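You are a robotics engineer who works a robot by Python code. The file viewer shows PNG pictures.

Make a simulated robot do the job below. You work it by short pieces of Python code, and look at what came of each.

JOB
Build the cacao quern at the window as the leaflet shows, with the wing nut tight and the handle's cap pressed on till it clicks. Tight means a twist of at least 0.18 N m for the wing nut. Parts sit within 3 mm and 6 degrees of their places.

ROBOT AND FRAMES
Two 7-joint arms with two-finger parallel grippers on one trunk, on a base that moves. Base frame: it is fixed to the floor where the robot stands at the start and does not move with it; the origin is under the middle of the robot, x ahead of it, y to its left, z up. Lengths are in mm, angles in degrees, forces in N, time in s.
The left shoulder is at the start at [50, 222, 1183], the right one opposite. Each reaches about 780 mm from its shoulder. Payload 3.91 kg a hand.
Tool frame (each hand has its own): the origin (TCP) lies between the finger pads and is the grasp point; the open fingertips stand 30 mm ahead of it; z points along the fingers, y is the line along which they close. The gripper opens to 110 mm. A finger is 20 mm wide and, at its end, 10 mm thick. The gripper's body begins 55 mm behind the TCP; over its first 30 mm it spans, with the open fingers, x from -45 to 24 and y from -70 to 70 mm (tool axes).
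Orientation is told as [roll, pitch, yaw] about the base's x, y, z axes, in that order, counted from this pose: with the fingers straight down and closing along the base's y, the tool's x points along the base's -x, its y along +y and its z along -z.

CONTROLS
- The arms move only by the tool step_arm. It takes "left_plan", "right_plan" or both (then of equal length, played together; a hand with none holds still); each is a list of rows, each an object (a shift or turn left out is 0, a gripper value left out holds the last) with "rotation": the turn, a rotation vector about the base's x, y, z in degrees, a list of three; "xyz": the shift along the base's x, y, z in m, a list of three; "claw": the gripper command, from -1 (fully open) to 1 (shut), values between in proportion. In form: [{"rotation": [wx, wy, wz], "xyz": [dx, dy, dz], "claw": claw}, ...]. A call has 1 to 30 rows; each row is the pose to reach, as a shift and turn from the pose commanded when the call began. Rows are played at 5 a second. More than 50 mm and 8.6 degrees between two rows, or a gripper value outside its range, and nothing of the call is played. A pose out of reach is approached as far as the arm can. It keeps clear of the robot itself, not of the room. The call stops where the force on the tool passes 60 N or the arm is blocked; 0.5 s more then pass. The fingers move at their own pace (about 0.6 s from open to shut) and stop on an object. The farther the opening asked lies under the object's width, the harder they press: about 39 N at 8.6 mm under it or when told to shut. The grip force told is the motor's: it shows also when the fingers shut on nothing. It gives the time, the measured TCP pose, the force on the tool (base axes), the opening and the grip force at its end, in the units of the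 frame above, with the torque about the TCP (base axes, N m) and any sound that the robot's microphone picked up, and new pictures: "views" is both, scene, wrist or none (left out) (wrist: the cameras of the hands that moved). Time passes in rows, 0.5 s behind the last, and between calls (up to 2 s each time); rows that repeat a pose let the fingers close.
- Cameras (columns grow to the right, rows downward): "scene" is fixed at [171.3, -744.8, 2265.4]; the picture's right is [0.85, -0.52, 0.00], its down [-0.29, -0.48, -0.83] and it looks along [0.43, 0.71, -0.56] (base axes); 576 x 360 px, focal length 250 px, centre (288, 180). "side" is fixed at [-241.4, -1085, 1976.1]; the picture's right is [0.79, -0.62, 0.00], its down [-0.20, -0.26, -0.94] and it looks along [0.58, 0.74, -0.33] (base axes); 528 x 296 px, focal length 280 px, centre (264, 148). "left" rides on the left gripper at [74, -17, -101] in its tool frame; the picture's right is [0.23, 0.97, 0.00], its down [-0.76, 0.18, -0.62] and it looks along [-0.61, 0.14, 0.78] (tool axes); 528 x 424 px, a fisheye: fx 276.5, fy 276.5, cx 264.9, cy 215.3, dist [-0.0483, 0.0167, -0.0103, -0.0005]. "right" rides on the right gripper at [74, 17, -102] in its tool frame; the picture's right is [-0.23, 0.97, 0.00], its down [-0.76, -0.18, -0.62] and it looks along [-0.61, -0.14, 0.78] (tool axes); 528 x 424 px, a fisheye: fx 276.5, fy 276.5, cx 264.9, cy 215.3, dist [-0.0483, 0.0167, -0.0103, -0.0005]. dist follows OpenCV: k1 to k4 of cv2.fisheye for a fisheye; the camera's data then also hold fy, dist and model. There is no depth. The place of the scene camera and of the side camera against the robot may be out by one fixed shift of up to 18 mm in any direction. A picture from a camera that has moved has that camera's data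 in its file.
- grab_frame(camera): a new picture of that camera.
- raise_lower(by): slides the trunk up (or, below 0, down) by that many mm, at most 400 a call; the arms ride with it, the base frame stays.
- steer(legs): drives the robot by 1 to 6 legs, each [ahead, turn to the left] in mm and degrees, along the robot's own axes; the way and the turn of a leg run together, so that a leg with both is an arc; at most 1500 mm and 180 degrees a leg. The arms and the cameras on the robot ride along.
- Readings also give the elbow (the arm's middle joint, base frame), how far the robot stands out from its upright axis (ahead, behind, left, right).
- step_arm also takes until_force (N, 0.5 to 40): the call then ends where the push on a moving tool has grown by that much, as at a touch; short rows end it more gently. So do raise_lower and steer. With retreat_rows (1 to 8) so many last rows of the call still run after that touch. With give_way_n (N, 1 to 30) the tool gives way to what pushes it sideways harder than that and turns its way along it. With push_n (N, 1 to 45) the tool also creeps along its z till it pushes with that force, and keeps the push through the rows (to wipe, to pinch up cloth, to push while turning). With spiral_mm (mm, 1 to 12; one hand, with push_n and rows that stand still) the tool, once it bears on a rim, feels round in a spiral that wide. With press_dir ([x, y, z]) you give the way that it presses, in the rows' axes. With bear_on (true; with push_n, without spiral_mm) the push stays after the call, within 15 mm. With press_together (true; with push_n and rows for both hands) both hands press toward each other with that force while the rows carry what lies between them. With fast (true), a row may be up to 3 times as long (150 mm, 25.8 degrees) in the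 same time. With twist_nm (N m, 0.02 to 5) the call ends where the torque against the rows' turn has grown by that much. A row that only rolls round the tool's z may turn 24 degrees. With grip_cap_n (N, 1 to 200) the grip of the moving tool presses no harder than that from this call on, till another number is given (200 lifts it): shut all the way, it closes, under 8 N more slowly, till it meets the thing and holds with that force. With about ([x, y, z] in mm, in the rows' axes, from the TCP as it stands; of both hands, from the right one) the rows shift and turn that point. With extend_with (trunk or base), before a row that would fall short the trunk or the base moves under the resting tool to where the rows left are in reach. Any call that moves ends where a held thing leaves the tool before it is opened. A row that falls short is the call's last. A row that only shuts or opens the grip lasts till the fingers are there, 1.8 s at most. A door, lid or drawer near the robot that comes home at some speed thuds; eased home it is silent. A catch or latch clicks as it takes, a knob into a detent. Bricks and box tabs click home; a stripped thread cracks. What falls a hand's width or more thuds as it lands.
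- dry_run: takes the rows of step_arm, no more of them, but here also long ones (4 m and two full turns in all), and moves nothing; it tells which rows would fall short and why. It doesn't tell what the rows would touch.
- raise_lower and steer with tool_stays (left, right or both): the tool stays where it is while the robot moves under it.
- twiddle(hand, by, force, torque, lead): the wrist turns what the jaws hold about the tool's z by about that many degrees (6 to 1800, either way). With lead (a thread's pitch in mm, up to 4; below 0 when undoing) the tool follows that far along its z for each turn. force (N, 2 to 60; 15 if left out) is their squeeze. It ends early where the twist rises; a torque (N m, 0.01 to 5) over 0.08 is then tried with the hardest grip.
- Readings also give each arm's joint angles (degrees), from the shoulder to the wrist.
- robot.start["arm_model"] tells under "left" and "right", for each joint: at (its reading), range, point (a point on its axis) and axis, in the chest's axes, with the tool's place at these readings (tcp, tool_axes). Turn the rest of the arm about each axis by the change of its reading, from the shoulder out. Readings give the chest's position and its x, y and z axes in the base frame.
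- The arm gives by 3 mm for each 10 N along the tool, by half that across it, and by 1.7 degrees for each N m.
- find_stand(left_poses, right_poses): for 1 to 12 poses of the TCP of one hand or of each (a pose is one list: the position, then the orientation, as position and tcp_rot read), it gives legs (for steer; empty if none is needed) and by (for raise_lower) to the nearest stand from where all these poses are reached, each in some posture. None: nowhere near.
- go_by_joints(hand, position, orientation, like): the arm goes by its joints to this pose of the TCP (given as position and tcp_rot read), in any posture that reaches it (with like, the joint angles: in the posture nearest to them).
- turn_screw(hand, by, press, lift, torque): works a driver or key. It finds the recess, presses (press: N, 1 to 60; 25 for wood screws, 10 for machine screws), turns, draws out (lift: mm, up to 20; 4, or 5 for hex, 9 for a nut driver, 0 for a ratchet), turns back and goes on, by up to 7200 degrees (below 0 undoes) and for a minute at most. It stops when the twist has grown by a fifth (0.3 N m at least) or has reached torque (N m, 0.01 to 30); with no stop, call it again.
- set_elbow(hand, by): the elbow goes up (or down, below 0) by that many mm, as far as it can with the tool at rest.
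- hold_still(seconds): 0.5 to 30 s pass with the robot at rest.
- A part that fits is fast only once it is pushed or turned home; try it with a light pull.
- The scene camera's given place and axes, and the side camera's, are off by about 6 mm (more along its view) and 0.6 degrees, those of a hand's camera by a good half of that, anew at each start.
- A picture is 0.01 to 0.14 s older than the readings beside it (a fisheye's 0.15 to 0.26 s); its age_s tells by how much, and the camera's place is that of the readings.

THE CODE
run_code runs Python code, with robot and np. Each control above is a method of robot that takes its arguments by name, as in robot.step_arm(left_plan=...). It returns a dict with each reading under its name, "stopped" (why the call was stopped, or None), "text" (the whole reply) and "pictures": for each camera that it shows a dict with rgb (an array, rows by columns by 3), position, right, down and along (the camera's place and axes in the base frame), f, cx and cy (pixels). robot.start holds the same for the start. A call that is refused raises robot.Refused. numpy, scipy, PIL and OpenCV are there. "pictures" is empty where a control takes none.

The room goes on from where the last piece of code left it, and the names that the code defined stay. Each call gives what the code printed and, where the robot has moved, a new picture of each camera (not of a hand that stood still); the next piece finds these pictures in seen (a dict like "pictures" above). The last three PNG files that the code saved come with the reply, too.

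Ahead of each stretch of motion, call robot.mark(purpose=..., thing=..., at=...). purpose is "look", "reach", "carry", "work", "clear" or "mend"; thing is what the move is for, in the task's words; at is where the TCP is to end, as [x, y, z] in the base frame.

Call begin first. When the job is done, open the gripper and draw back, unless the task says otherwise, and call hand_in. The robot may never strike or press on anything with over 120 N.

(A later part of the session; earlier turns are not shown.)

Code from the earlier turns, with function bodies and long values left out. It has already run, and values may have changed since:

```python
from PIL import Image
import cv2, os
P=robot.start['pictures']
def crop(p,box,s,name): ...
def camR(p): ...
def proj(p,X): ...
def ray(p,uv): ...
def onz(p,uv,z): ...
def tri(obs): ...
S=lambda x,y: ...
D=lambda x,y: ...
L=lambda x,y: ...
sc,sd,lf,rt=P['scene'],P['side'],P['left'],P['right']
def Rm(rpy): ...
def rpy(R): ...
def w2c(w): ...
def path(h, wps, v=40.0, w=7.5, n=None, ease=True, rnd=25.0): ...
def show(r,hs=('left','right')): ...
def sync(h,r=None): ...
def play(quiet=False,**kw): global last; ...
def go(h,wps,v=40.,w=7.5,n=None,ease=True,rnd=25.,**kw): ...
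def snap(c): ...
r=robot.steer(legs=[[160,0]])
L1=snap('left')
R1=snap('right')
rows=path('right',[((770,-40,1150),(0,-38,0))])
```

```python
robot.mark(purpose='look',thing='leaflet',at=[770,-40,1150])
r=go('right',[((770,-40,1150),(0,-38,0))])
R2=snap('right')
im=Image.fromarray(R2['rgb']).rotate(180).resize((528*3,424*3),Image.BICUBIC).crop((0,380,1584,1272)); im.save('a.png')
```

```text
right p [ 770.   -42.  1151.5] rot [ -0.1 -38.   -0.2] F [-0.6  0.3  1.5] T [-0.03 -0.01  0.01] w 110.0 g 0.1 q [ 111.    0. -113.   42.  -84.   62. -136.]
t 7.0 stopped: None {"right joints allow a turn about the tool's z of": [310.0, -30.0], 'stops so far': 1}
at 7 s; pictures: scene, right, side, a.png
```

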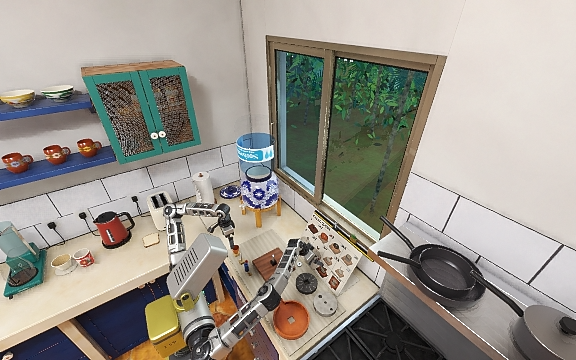

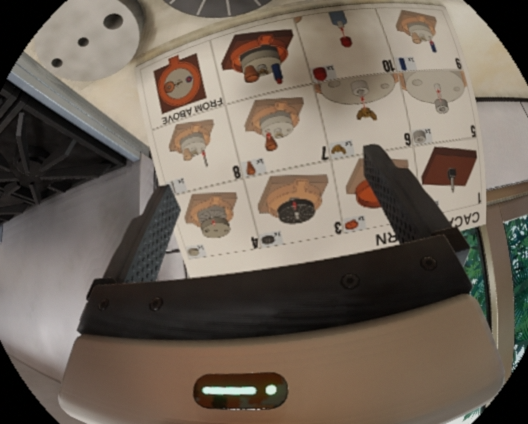

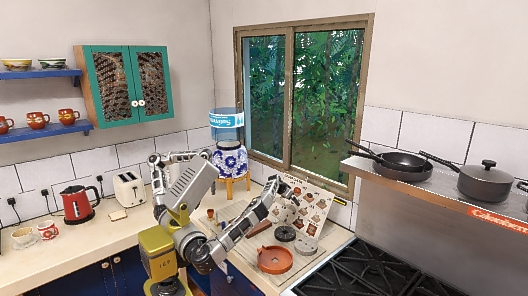

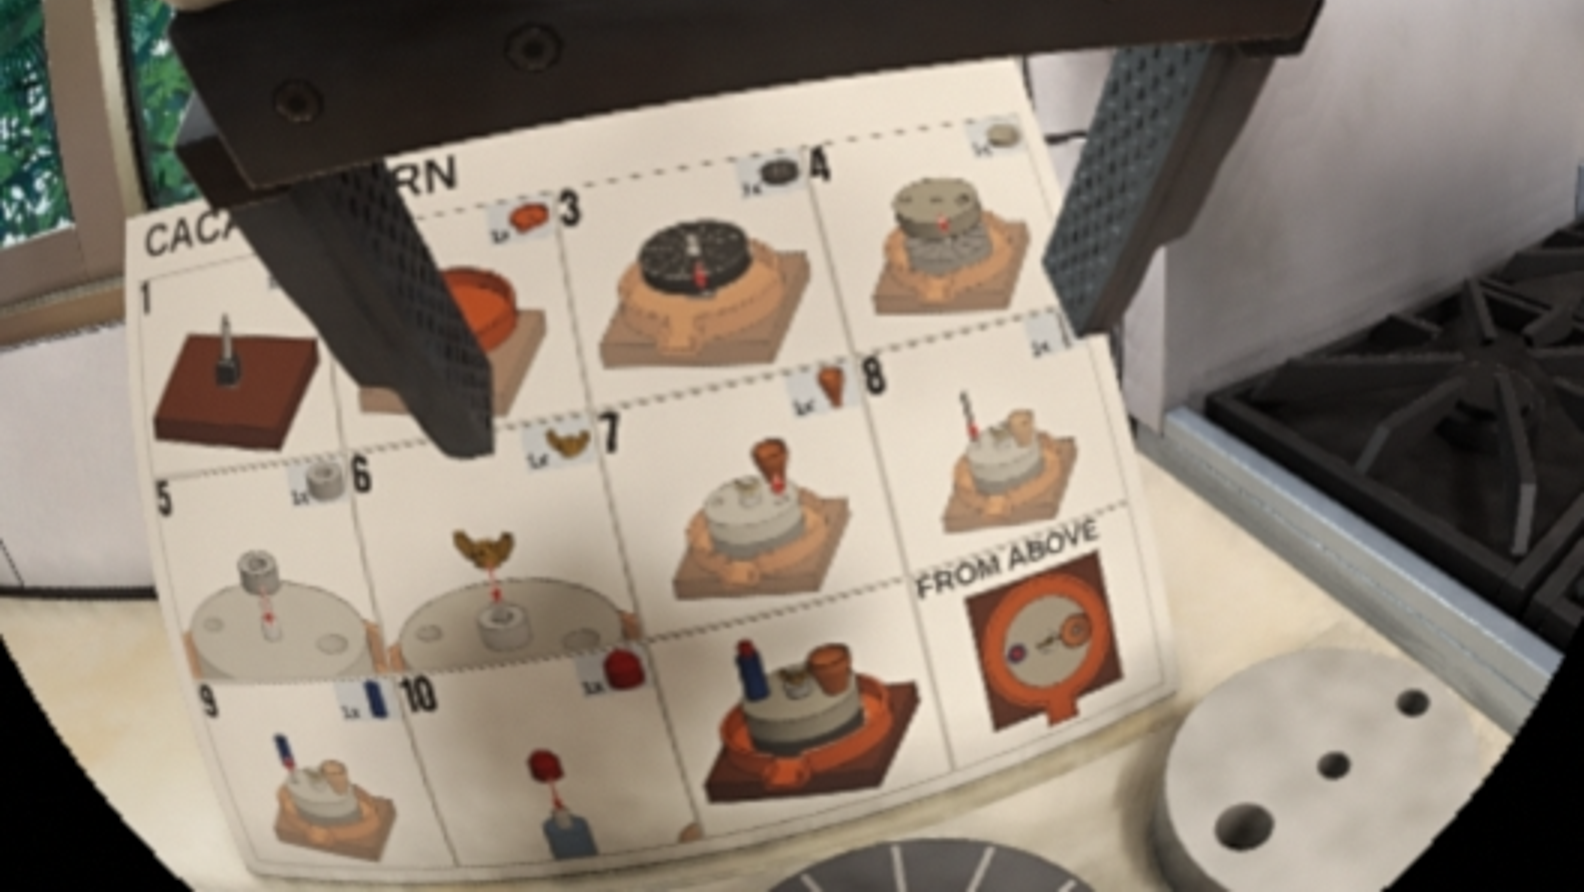

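```python
def snapavg(c,n=4):
    ps=[snap(c) for i in range(n)]
    p=dict(ps[-1]); p['rgb']=np.mean([q['rgb'].astype(float) for q in ps],0).round().astype(np.uint8); return p
R2=snapavg('right',6)
A=lambda x,y:(528-(x/3)-0.5,424-((y+380)/3)-0.5)
obs={'TL':[(sc,S(568,70)),(R2,A(125,215))],'TR':[(sc,S(853,322)),(R2,A(1018,58))],'BR':[(sc,S(703,577)),(R2,A(1182,705))],'BL':[(sc,S(447,295)),(R2,A(245,880))]}
C={k:tri(v) for k,v in obs.items()}; print(C)
def rect(p,O,U,V,W,H,s):
    g=np.stack(np.meshgrid(np.arange(int(W*s))/s,np.arange(int(H*s))/s),-1).reshape(-1,2)
    X=np.array(O)+g[:,:1]*np.array(U)+g[:,1:]*np.array(V)
    uv=proj(p,X).reshape(int(H*s),int(W*s),2).astype(np.float32)
    return cv2.remap(p['rgb'],uv[...,0],uv[...,1],cv2.INTER_CUBIC)
O=C['TL'][0]; U=(C['TR'][0]-O+C['BR'][0]-C['BL'][0]); U/=np.linalg.norm(U); V=(C['BL'][0]-O+C['BR'][0]-C['TR'][0]); V/=np.linalg.norm(V)
im=rect(R2,O-10*U-10*V,U,V,440,320,5)
Image.fromarray(im[100:1100,:1200]).save('a.png'); Image.fromarray(im[100:1100,1000:]).save('b.png'); Image.fromarray(im[1000:,:]).save('c.png')
```

```text
{'TL': (array([ 966.85,  222.85, 1174.06]), [array([0.3, 0.2]), array([ 1.4, -0. ])]), 'TR': (array([ 983.71, -186.88, 1168.25]), [array([0.1, 0.6]), array([1.8, 1.2])]), 'BR': (array([ 839.62, -194.25,  905.24]), [array([ 0.3, -0.5]), array([-1.2, -1.8])]), 'BL': (array([788.37, 178.95, 960.55]), [array([0.7, 0.2]), array([ 3.3, -1.5])])}
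at 7 s; pictures: a.png, b.png
```

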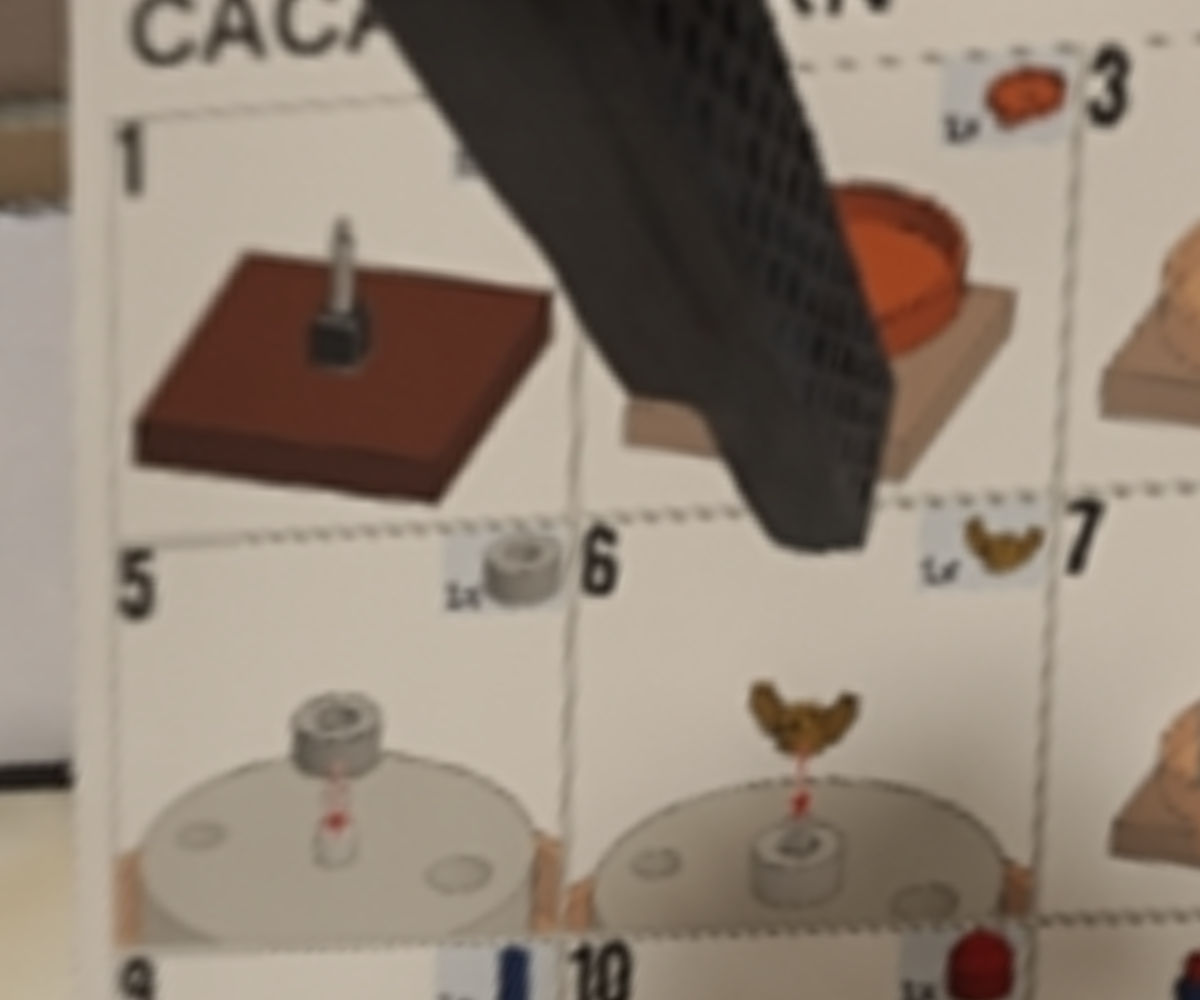

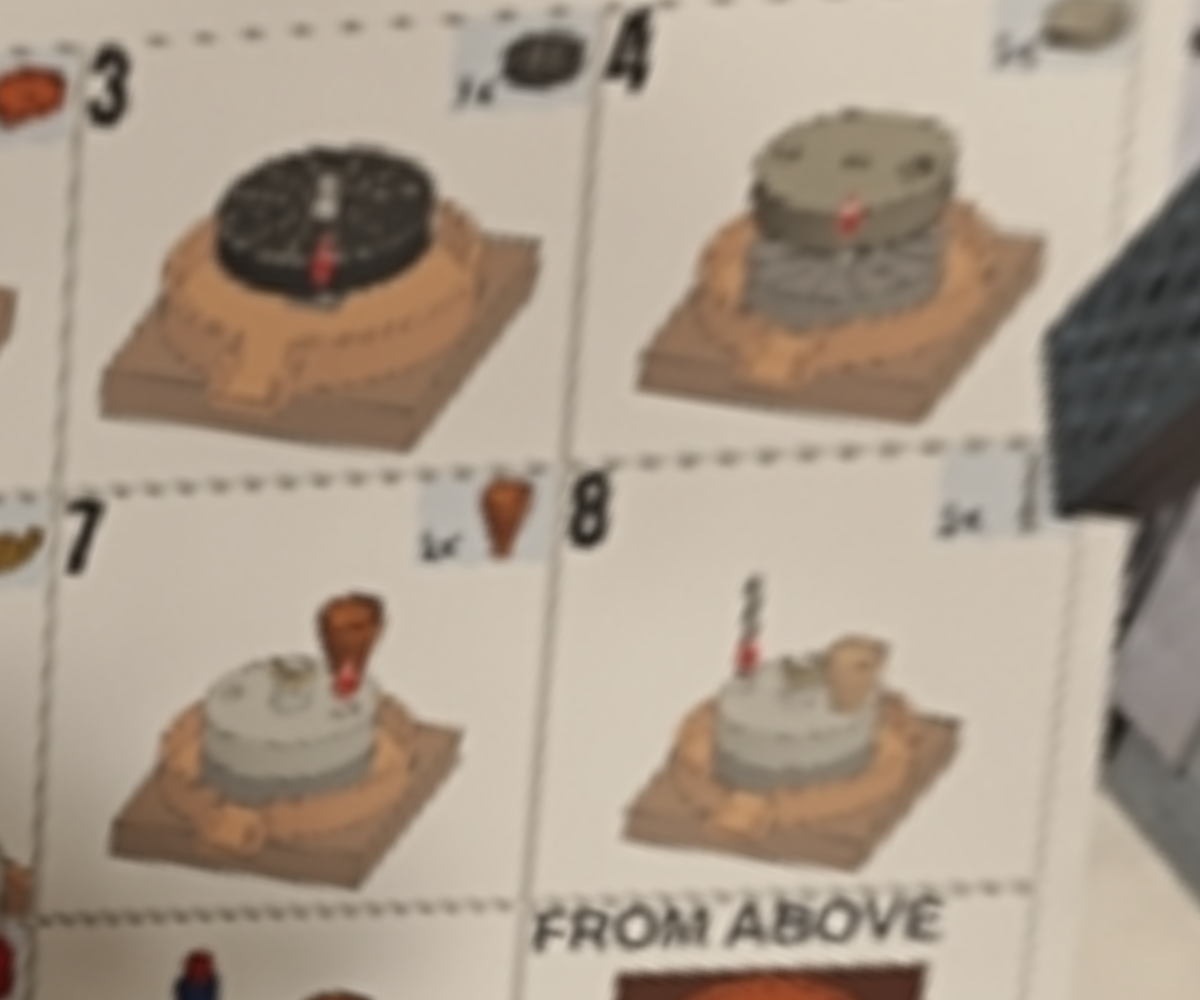

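```python
def topview(p,x0,x1,y0,y1,z,s):
    # picture: up = +x, left = +y
    return rect(p,(x1,y1,z),(0,-1,0),(-1,0,0),y1-y0,x1-x0,s)
O=np.array([975,225,1160.]); TR=np.array([1000,-190,1160.]); BL=np.array([815,215,905.])
U=(TR-O)/np.linalg.norm(TR-O); V=(BL-O)/np.linalg.norm(BL-O)
im=rect(R2,O+180*V,U,V,430,135,4); Image.fromarray(im).save('d.png')
crop(R1,(150,70,510,290),4,'e.png')
crop(L1,(120,95,390,255),5,'f.png')
```

```text
at 7 s; pictures: d.png, e.png, f.png
```

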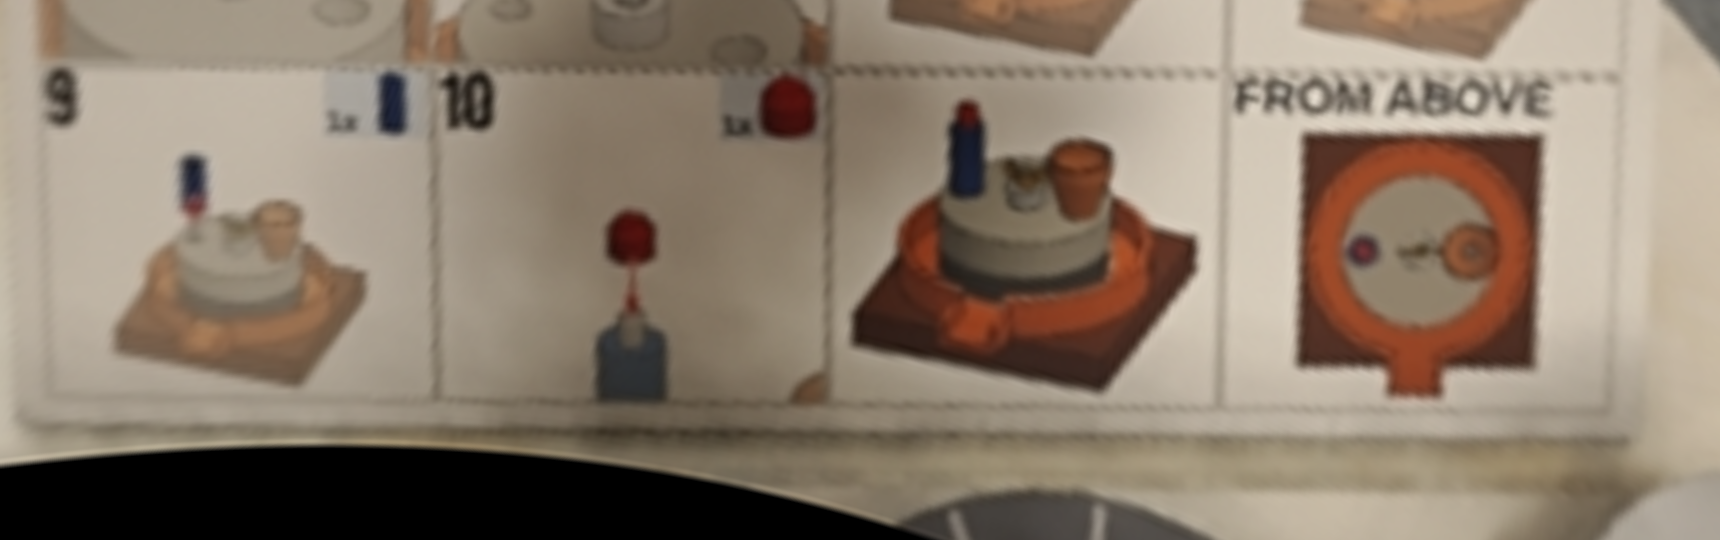

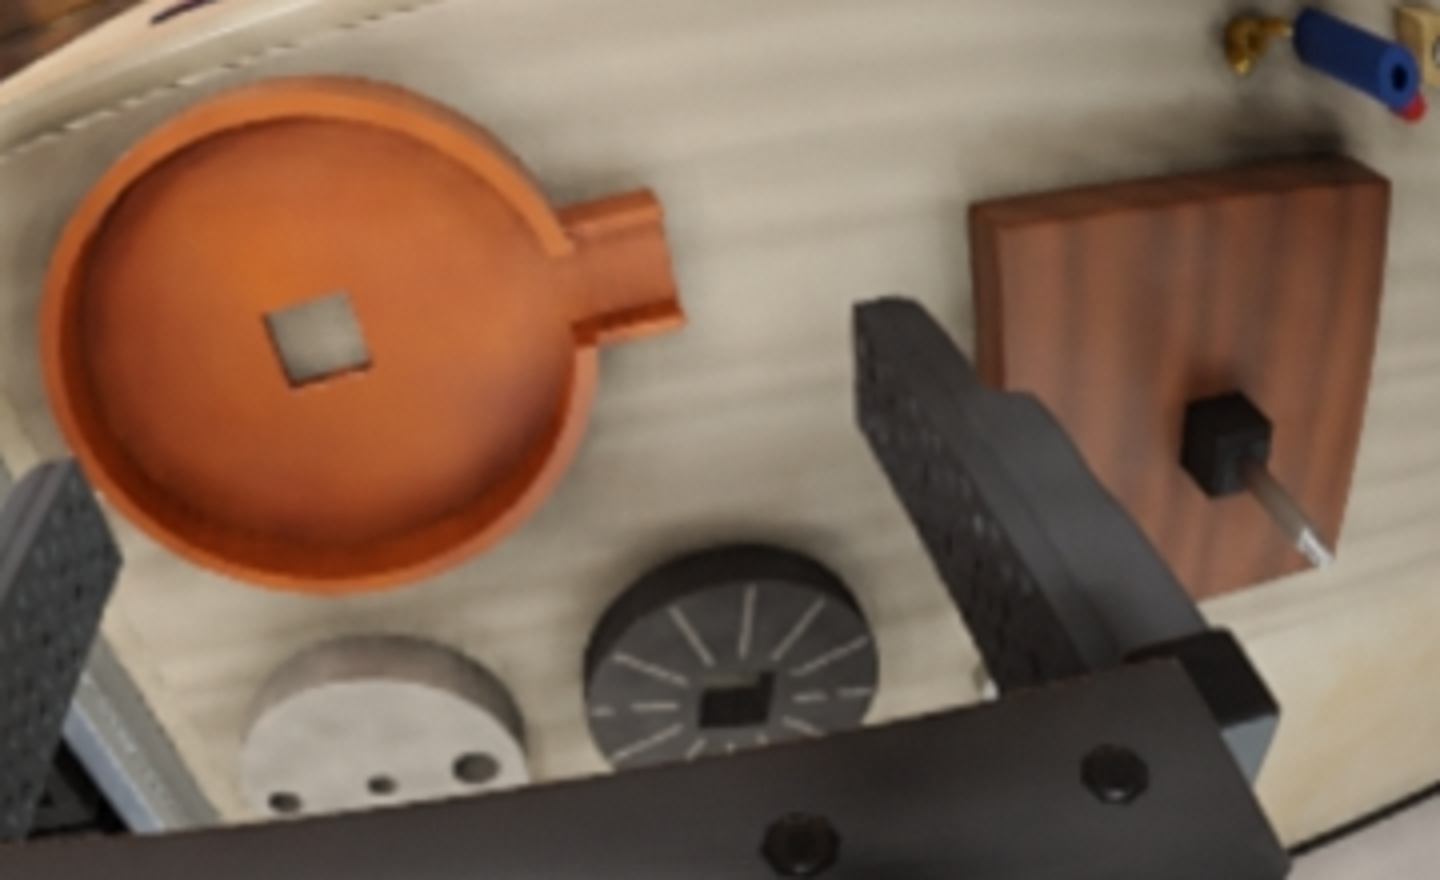

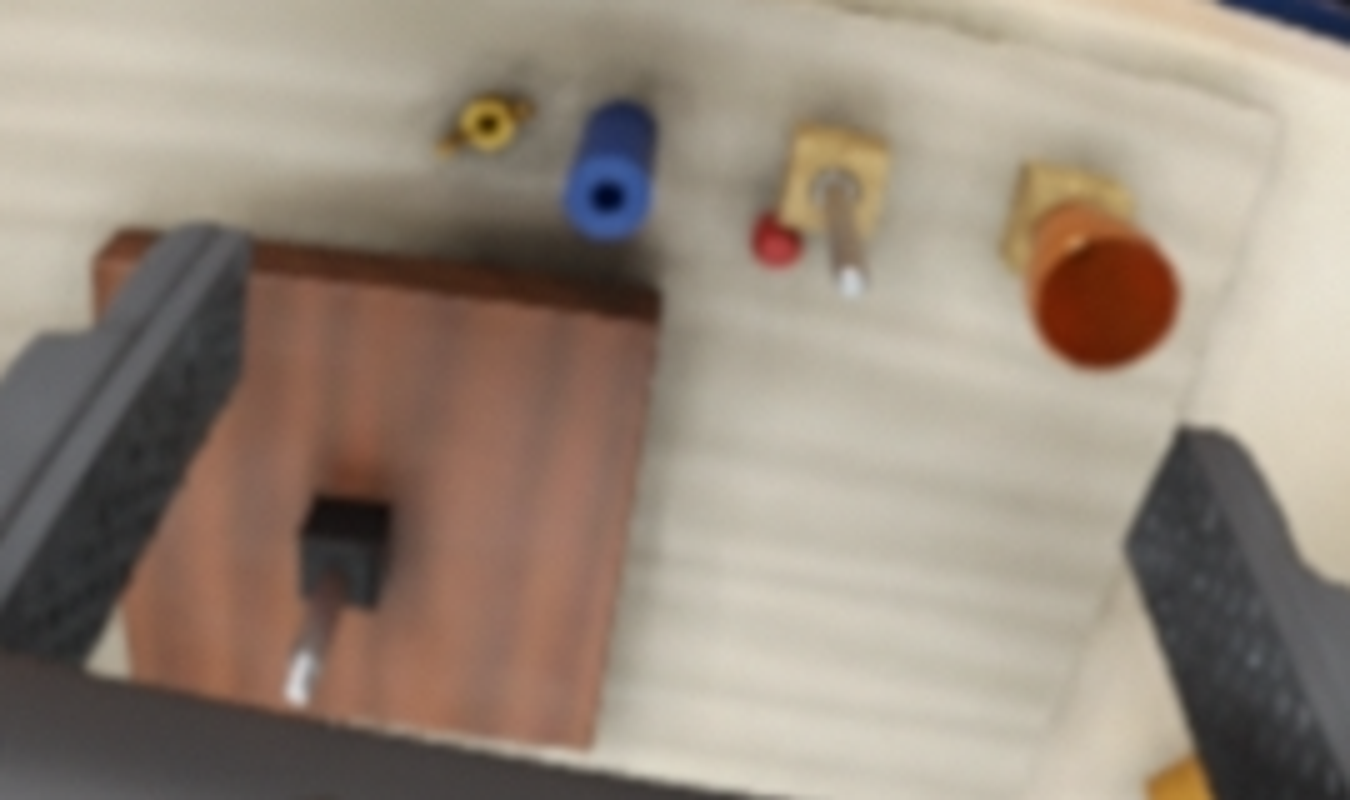

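```python
E=lambda x,y:(150+x/4-0.5,70+y/4-0.5)
F=lambda x,y:(120+x/5-0.5,95+y/5-0.5)
G=lambda x,y:(160+x/3-0.5,120+y/3-0.5)
for nm,a,b in [('pin',(284,802),(1412,702)),('c',(381,785),(1334,765)),('feed',(476,768),(1244,827))]:
    print(nm,tri([(R1,E(*a)),(R2,A(*b))]))
print('spindle top',tri([(R1,E(1326,560)),(L1,F(298,692))]))
print('base corner NL top',tri([(R1,E(1390,183)),(L1,F(657,323)),(lf,L(450,320)),(rt,G(992,124))]))
print('base corner NL bot',tri([(R1,E(1345,153)),(L1,F(661,290)),(lf,L(453,293)),(rt,G(968,101))]))
print('base corner NR top',tri([(R1,E(997,224)),(L1,F(96,262))]))
print('base corner NR bot',tri([(R1,E(970,206)),(L1,F(122,230))]))
print('blue top',tri([(R1,E(1398,75)),(L1,F(607,196)),(lf,L(408,248)),(rt,G(1004,64))]))
print('nut',tri([(R1,E(1248,38)),(L1,F(488,123)),(lf,L(322,178)),(rt,G(903,32))]))
print('pin top',tri([(L1,F(851,283)),(lf,L(581,322))]))
print('hopper top',tri([(L1,F(1105,300)),(lf,L(770,320))]))
print('cap',tri([(L1,F(776,242)),(lf,L(536,260)),(R1,E(1410,106))]))
print('tray hole',tri([(R1,E(318,340)),(rt,G(257,250)),(L1,(49,135)),(lf,(55,170))]))
def grid(im,x0,x1,y0,y1,s,step=20):
    im=im.copy()
    for x in range(int(np.ceil(x0/step))*step,int(x1)+1,step):
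        v=int((x1-x)*s); cv2.line(im,(0,v),(12,v),(0,255,0),1); cv2.putText(im,str(x),(14,v+4),0,0.4,(0,200,0),1)
        for y in range(int(np.ceil(y0/step))*step,int(y1)+1,step): cv2.circle(im,(int((y1-y)*s),v),1,(0,255,0),-1)
    for y in range(int(np.ceil(y0/step))*step,int(y1)+1,step):
        u=int((y1-y)*s); cv2.line(im,(u,0),(u,12),(0,255,0),1); cv2.putText(im,str(y),(u-12,24),0,0.4,(0,200,0),1)
    return im
def tv(p,x0,x1,y0,y1,z,s,name=None,step=20):
    im=grid(topview(p,x0,x1,y0,y1,z,s),x0,x1,y0,y1,s,step)
    if name: Image.fromarray(im).save(name)
    return im
tv(R1,420,820,-320,60,935,3,'a.png');tv(R2,640,840,-300,60,940,4,'b.png');
```

```text
pin (array([ 762.8 , -258.3 ,  934.99]), [array([ 0.4, -0.7]), array([-0.5,  1.2])])
c (array([ 759.73, -210.02,  935.59]), [array([ 0.5, -0.7]), array([-0.6,  1.2])])
feed (array([ 756.71, -165.17,  936.72]), [array([ 0.6, -0.7]), array([-0.8,  1.3])])
spindle top (array([ 635.88,  165.4 , 1029.52]), [array([-0.4, -2.6]), array([-0.4,  2.3])])
base corner NL top (array([532.91, 256.43, 938.53]), [array([-1.3, -2.3]), array([-0.2,  1.6]), array([-0.5,  3.5]), array([-0. , -2.8])])
base corner NL bot (array([533.52, 256.48, 910.74]), [array([ 0.1, -0.5]), array([-0.3,  1.1]), array([-0.2,  1.7]), array([-0.6, -2.3])])
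base corner NR top (array([544.56,  62.84, 934.96]), [array([-0.1, -0.2]), array([-0. ,  0.2])])
base corner NR bot (array([545.31,  62.64, 910.3 ]), [array([-0.4, -1.3]), array([-0.1,  1.1])])
blue top (array([481.21, 232.12, 963.69]), [array([-0.9, -1. ]), array([-0.2,  0.9]), array([-0.3,  2.4]), array([ 0. , -2.4])])
nut (array([482.49, 189.56, 916.6 ]), [array([-0.3, -0.8]), array([-0.3,  0.7]), array([-0. ,  1.8]), array([-0.4, -1.9])])
pin top (array([481.38, 303.01, 985.38]), [array([-0.2, -0.1]), array([0.2, 0.1])])
hopper top (array([474.12, 382.45, 968.03]), [array([-0.3, -0.1]), array([0.3, 0.1])])
cap (array([503.86, 289.63, 917.6 ]), [array([0.1, 0.9]), array([-0. ,  2.2]), array([-1.2, -3. ])])
tray hole (array([ 558.98, -180.81,  903.69]), [array([-0.1,  0.6]), array([ 0.2, -1.9]), array([0. , 0.7]), array([-0.5,  0.3])])
at 7 s; pictures: a.png, b.png
```

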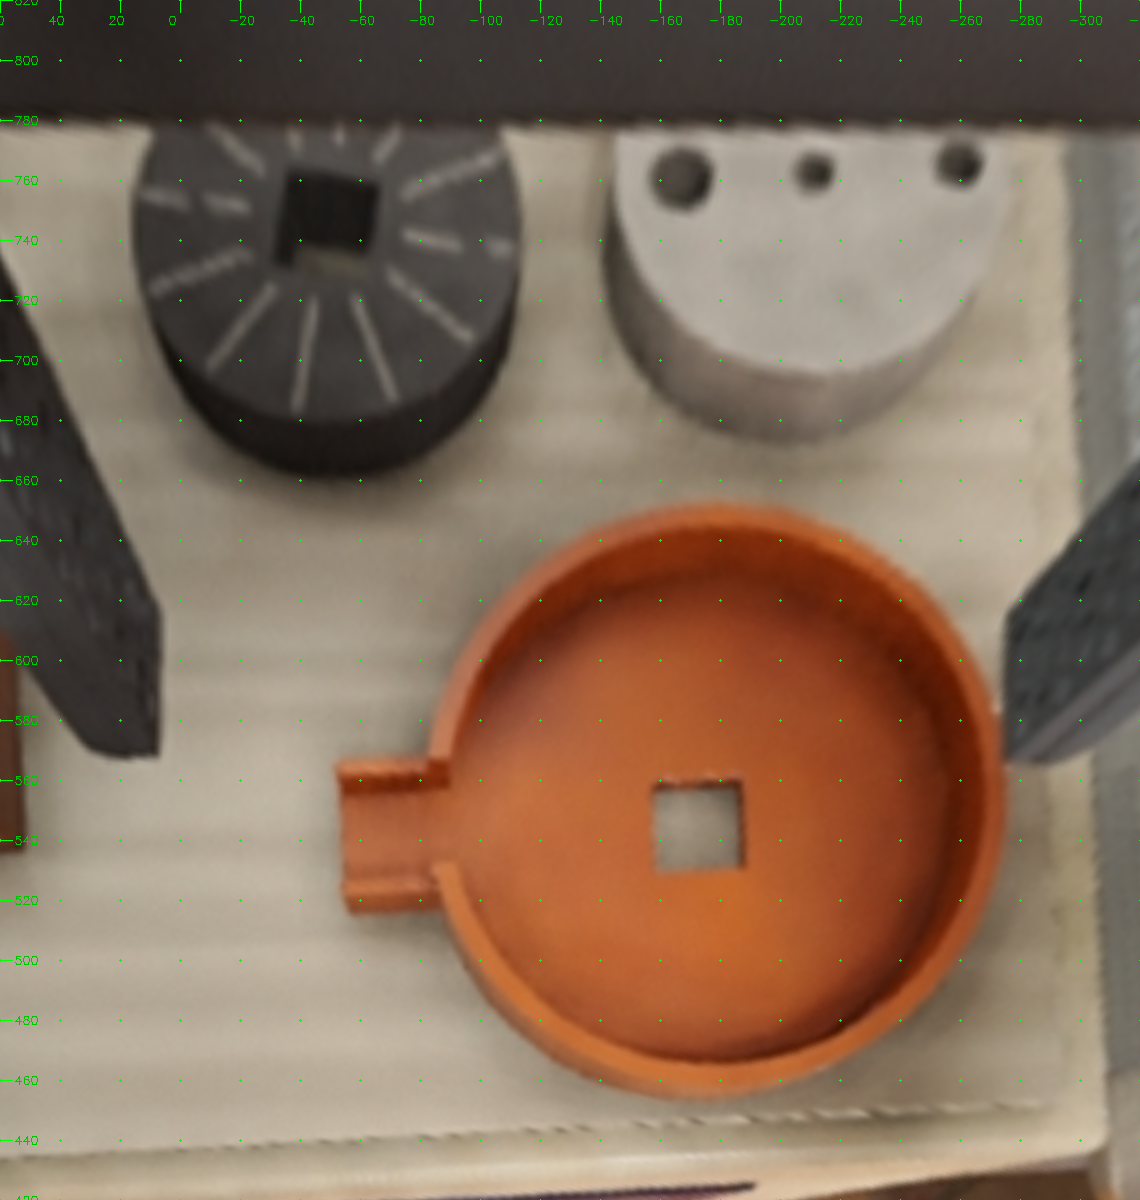

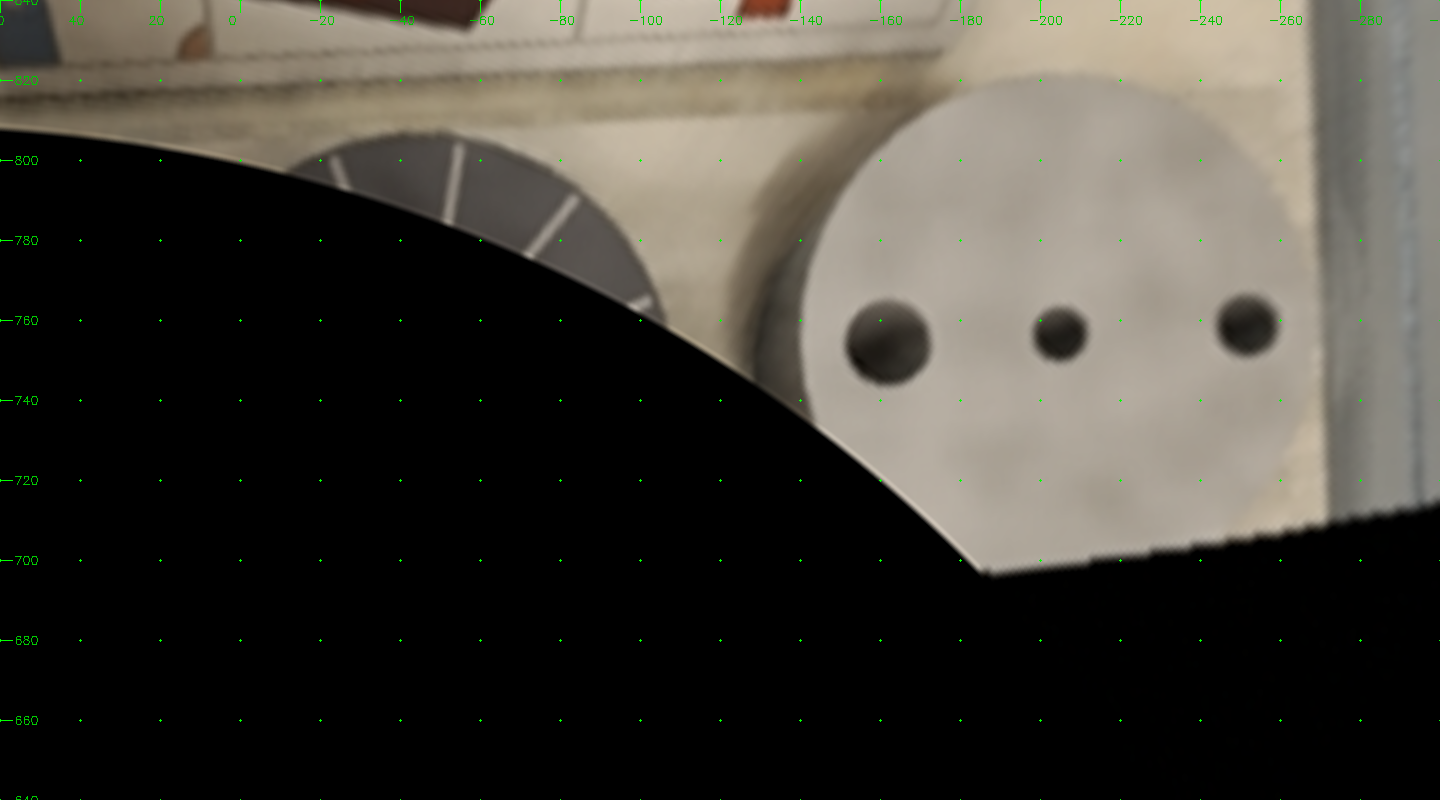

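```python
def toolcam(p,tcp,R):
    q=dict(p); q['position']=R.T@(p['position']-tcp)
    for k in('right','down','along'): q[k]=R.T@p[k]
    return q
for nm,p in(('R1',R1),('R2',R2),('L1',L1)):
    q=toolcam(p,p['tcp'],p['R']); print(nm,q['position'],camR(q).round(4).tolist())
TRc=toolcam(R2,R2['tcp'],R2['R']); TLc=toolcam(L1,L1['tcp'],L1['R'])
def gr(im,s,o0,o1,step=10):
    im=np.clip(im.astype(float)**0.7*255**0.3,0,255).astype(np.uint8).copy()
    for a in range(0,im.shape[1],step*s):
        for b in range(0,im.shape[0],step*s): cv2.circle(im,(a,b),1,(0,255,0),-1)
        cv2.putText(im,str(o0+a//s),(a-8,12),0,0.4,(0,255,0),1)
    for b in range(0,im.shape[0],step*s): cv2.putText(im,str(o1+b//s),(2,b+4),0,0.4,(0,255,0),1)
    return im
s=8
ims=[gr(rect(TRc,(-30,y,-60),(1,0,0),(0,0,1),60,110,s),s,-30,-60) for y in(55,-55)]
ims+=[gr(rect(TRc,(10,40,-60),(0,1,0),(0,0,1),50,110,s),s,40,-60)]
ims+=[gr(rect(TRc,(10,-90,-60),(0,1,0),(0,0,1),50,110,s),s,-90,-60)]
Image.fromarray(np.hstack(ims)).save('a.png')
ims=[gr(rect(TLc,(-30,y,-60),(1,0,0),(0,0,1),60,110,s),s,-30,-60) for y in(55,-55)]
ims+=[gr(rect(TLc,(10,40,-60),(0,1,0),(0,0,1),50,110,s),s,40,-60)]
ims+=[gr(rect(TLc,(10,-90,-60),(0,1,0),(0,0,1),50,110,s),s,-90,-60)]
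Image.fromarray(np.hstack(ims)).save('b.png')
```

```text
R1 [  75.67   18.01 -102.07] [[-0.2275, 0.9738, 0.0025], [-0.7616, -0.1763, -0.6236], [-0.6068, -0.1437, 0.7817]]
R2 [  74.16   16.3  -102.39] [[-0.2257, 0.9742, -0.0023], [-0.7627, -0.1782, -0.6217], [-0.606, -0.1386, 0.7833]]
L1 [  74.3   -15.77 -100.67] [[0.2261, 0.9741, 0.0009], [-0.7604, 0.1771, -0.6248], [-0.6088, 0.1405, 0.7808]]
at 7 s; pictures: a.png, b.png
```

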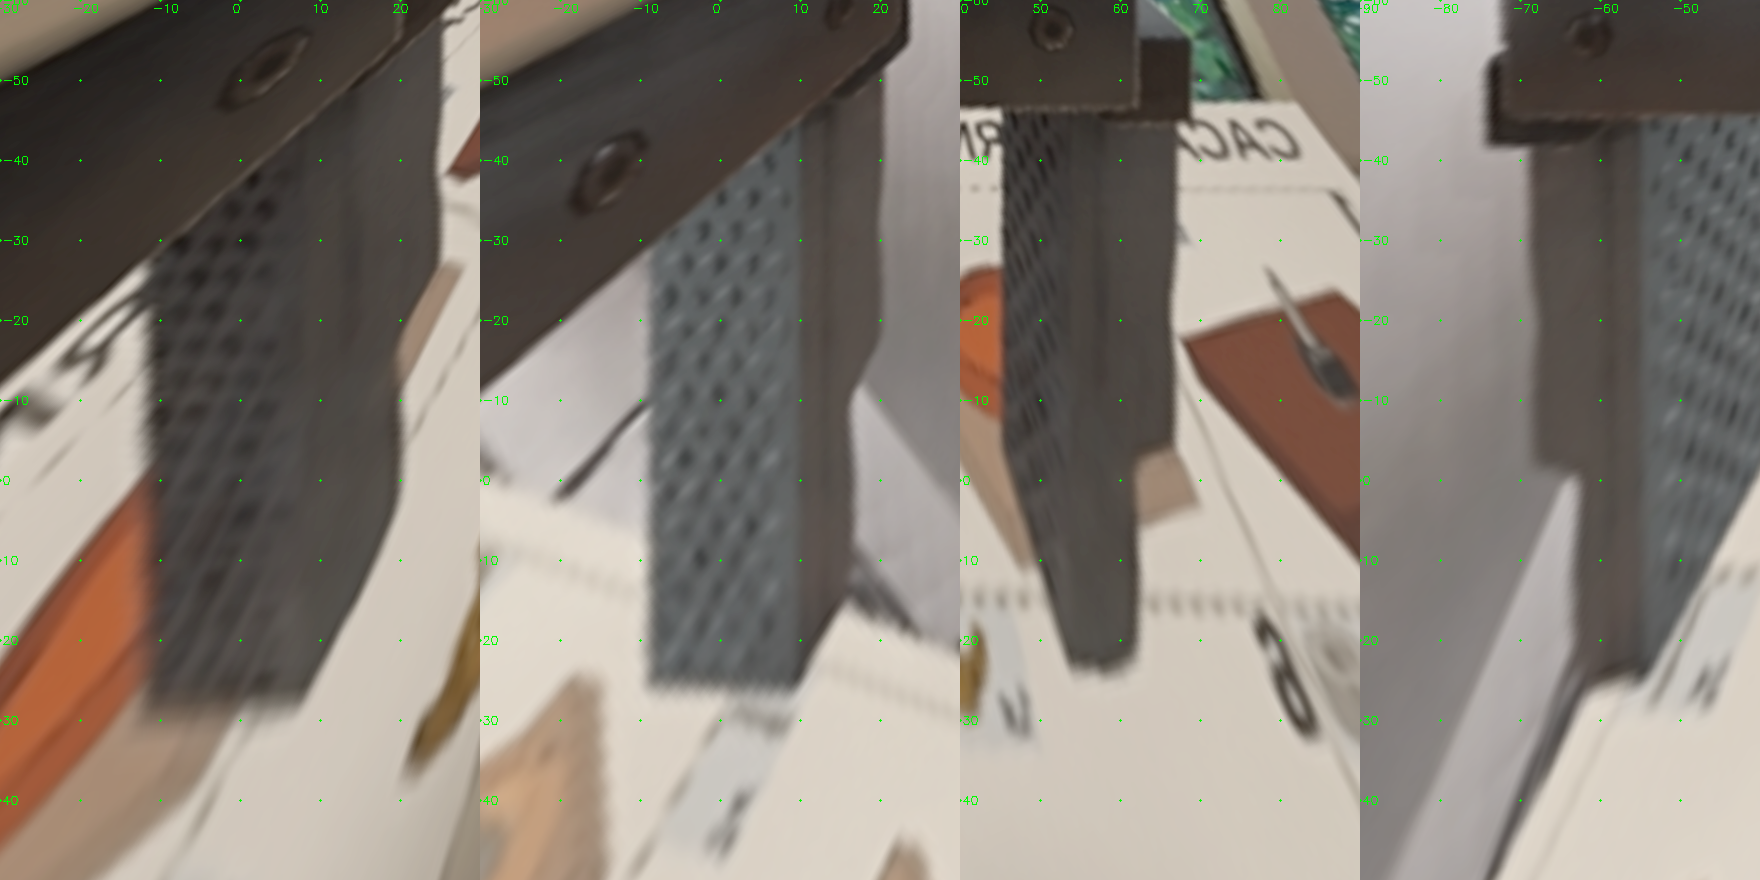

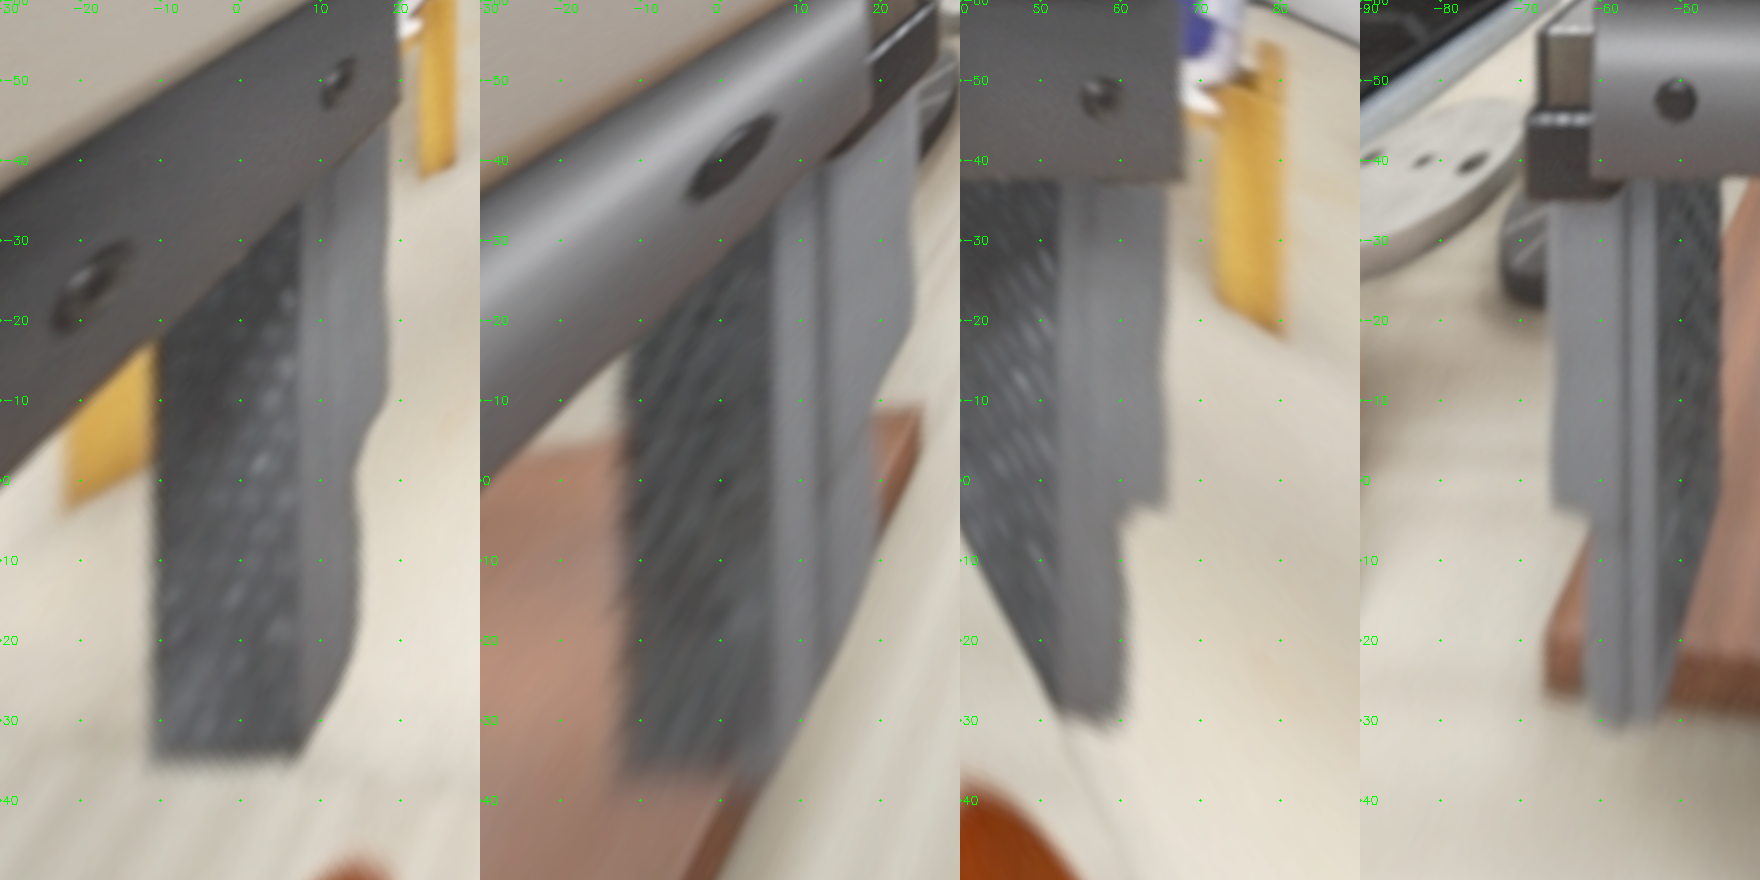

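```python
L1=snapavg('left',6)
def zoom(p,c,r=20,s=10,g=0.7,marks=()):
    x0,y0=int(round(c[0]))-r,int(round(c[1]))-r
    pad=cv2.copyMakeBorder(p['rgb'],100,100,100,100,cv2.BORDER_CONSTANT)
    im=cv2.resize(pad[y0+100:y0+100+2*r,x0+100:x0+100+2*r],None,fx=s,fy=s,interpolation=cv2.INTER_CUBIC)
    im=(255*(im/255.)**g).astype(np.uint8).copy()
    st=10 if r<=60 else 20
    for x in range((x0//st+1)*st,x0+2*r,st):
        u=int((x-x0+.5)*s); cv2.putText(im,str(x),(u-12,12),0,0.4,(0,255,0),1)
        for y in range((y0//st+1)*st,y0+2*r,st): cv2.circle(im,(u,int((y-y0+.5)*s)),1,(0,255,0),-1)
    for y in range((y0//st+1)*st,y0+2*r,st): cv2.putText(im,str(y),(2,int((y-y0+.5)*s)+4),0,0.4,(0,255,0),1)
    for m in marks: cv2.circle(im,(int((m[0]-x0+.5)*s),int((m[1]-y0+.5)*s)),2,(255,0,255),-1)
    return im
def sheet(ims,nc,name):
    ims=list(ims)
    while len(ims)%nc: ims.append(np.zeros_like(ims[0]))
    Image.fromarray(np.vstack([np.hstack(ims[i:i+nc]) for i in range(0,len(ims),nc)])).save(name)
sheet([zoom(R2,c,24,9) for c in[(170,198),(370,162)]]+[zoom(R1,c,24,9) for c in[(170,198),(370,162)]]+[zoom(L1,c,24,9) for c in[(162,157),(355,192)]]+[zoom(lf,c,24,9) for c in[(162,157),(355,192)]],4,'a.png')
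sheet([zoom(R1,c,16,12) for c in[(104,304),(156,303),(350,281),(428,264)]]+[zoom(L1,c,16,12) for c in[(111,246),(183,262),(362,288),(413,291)]],4,'b.png')
```

```text
at 7 s; pictures: a.png, b.png
```

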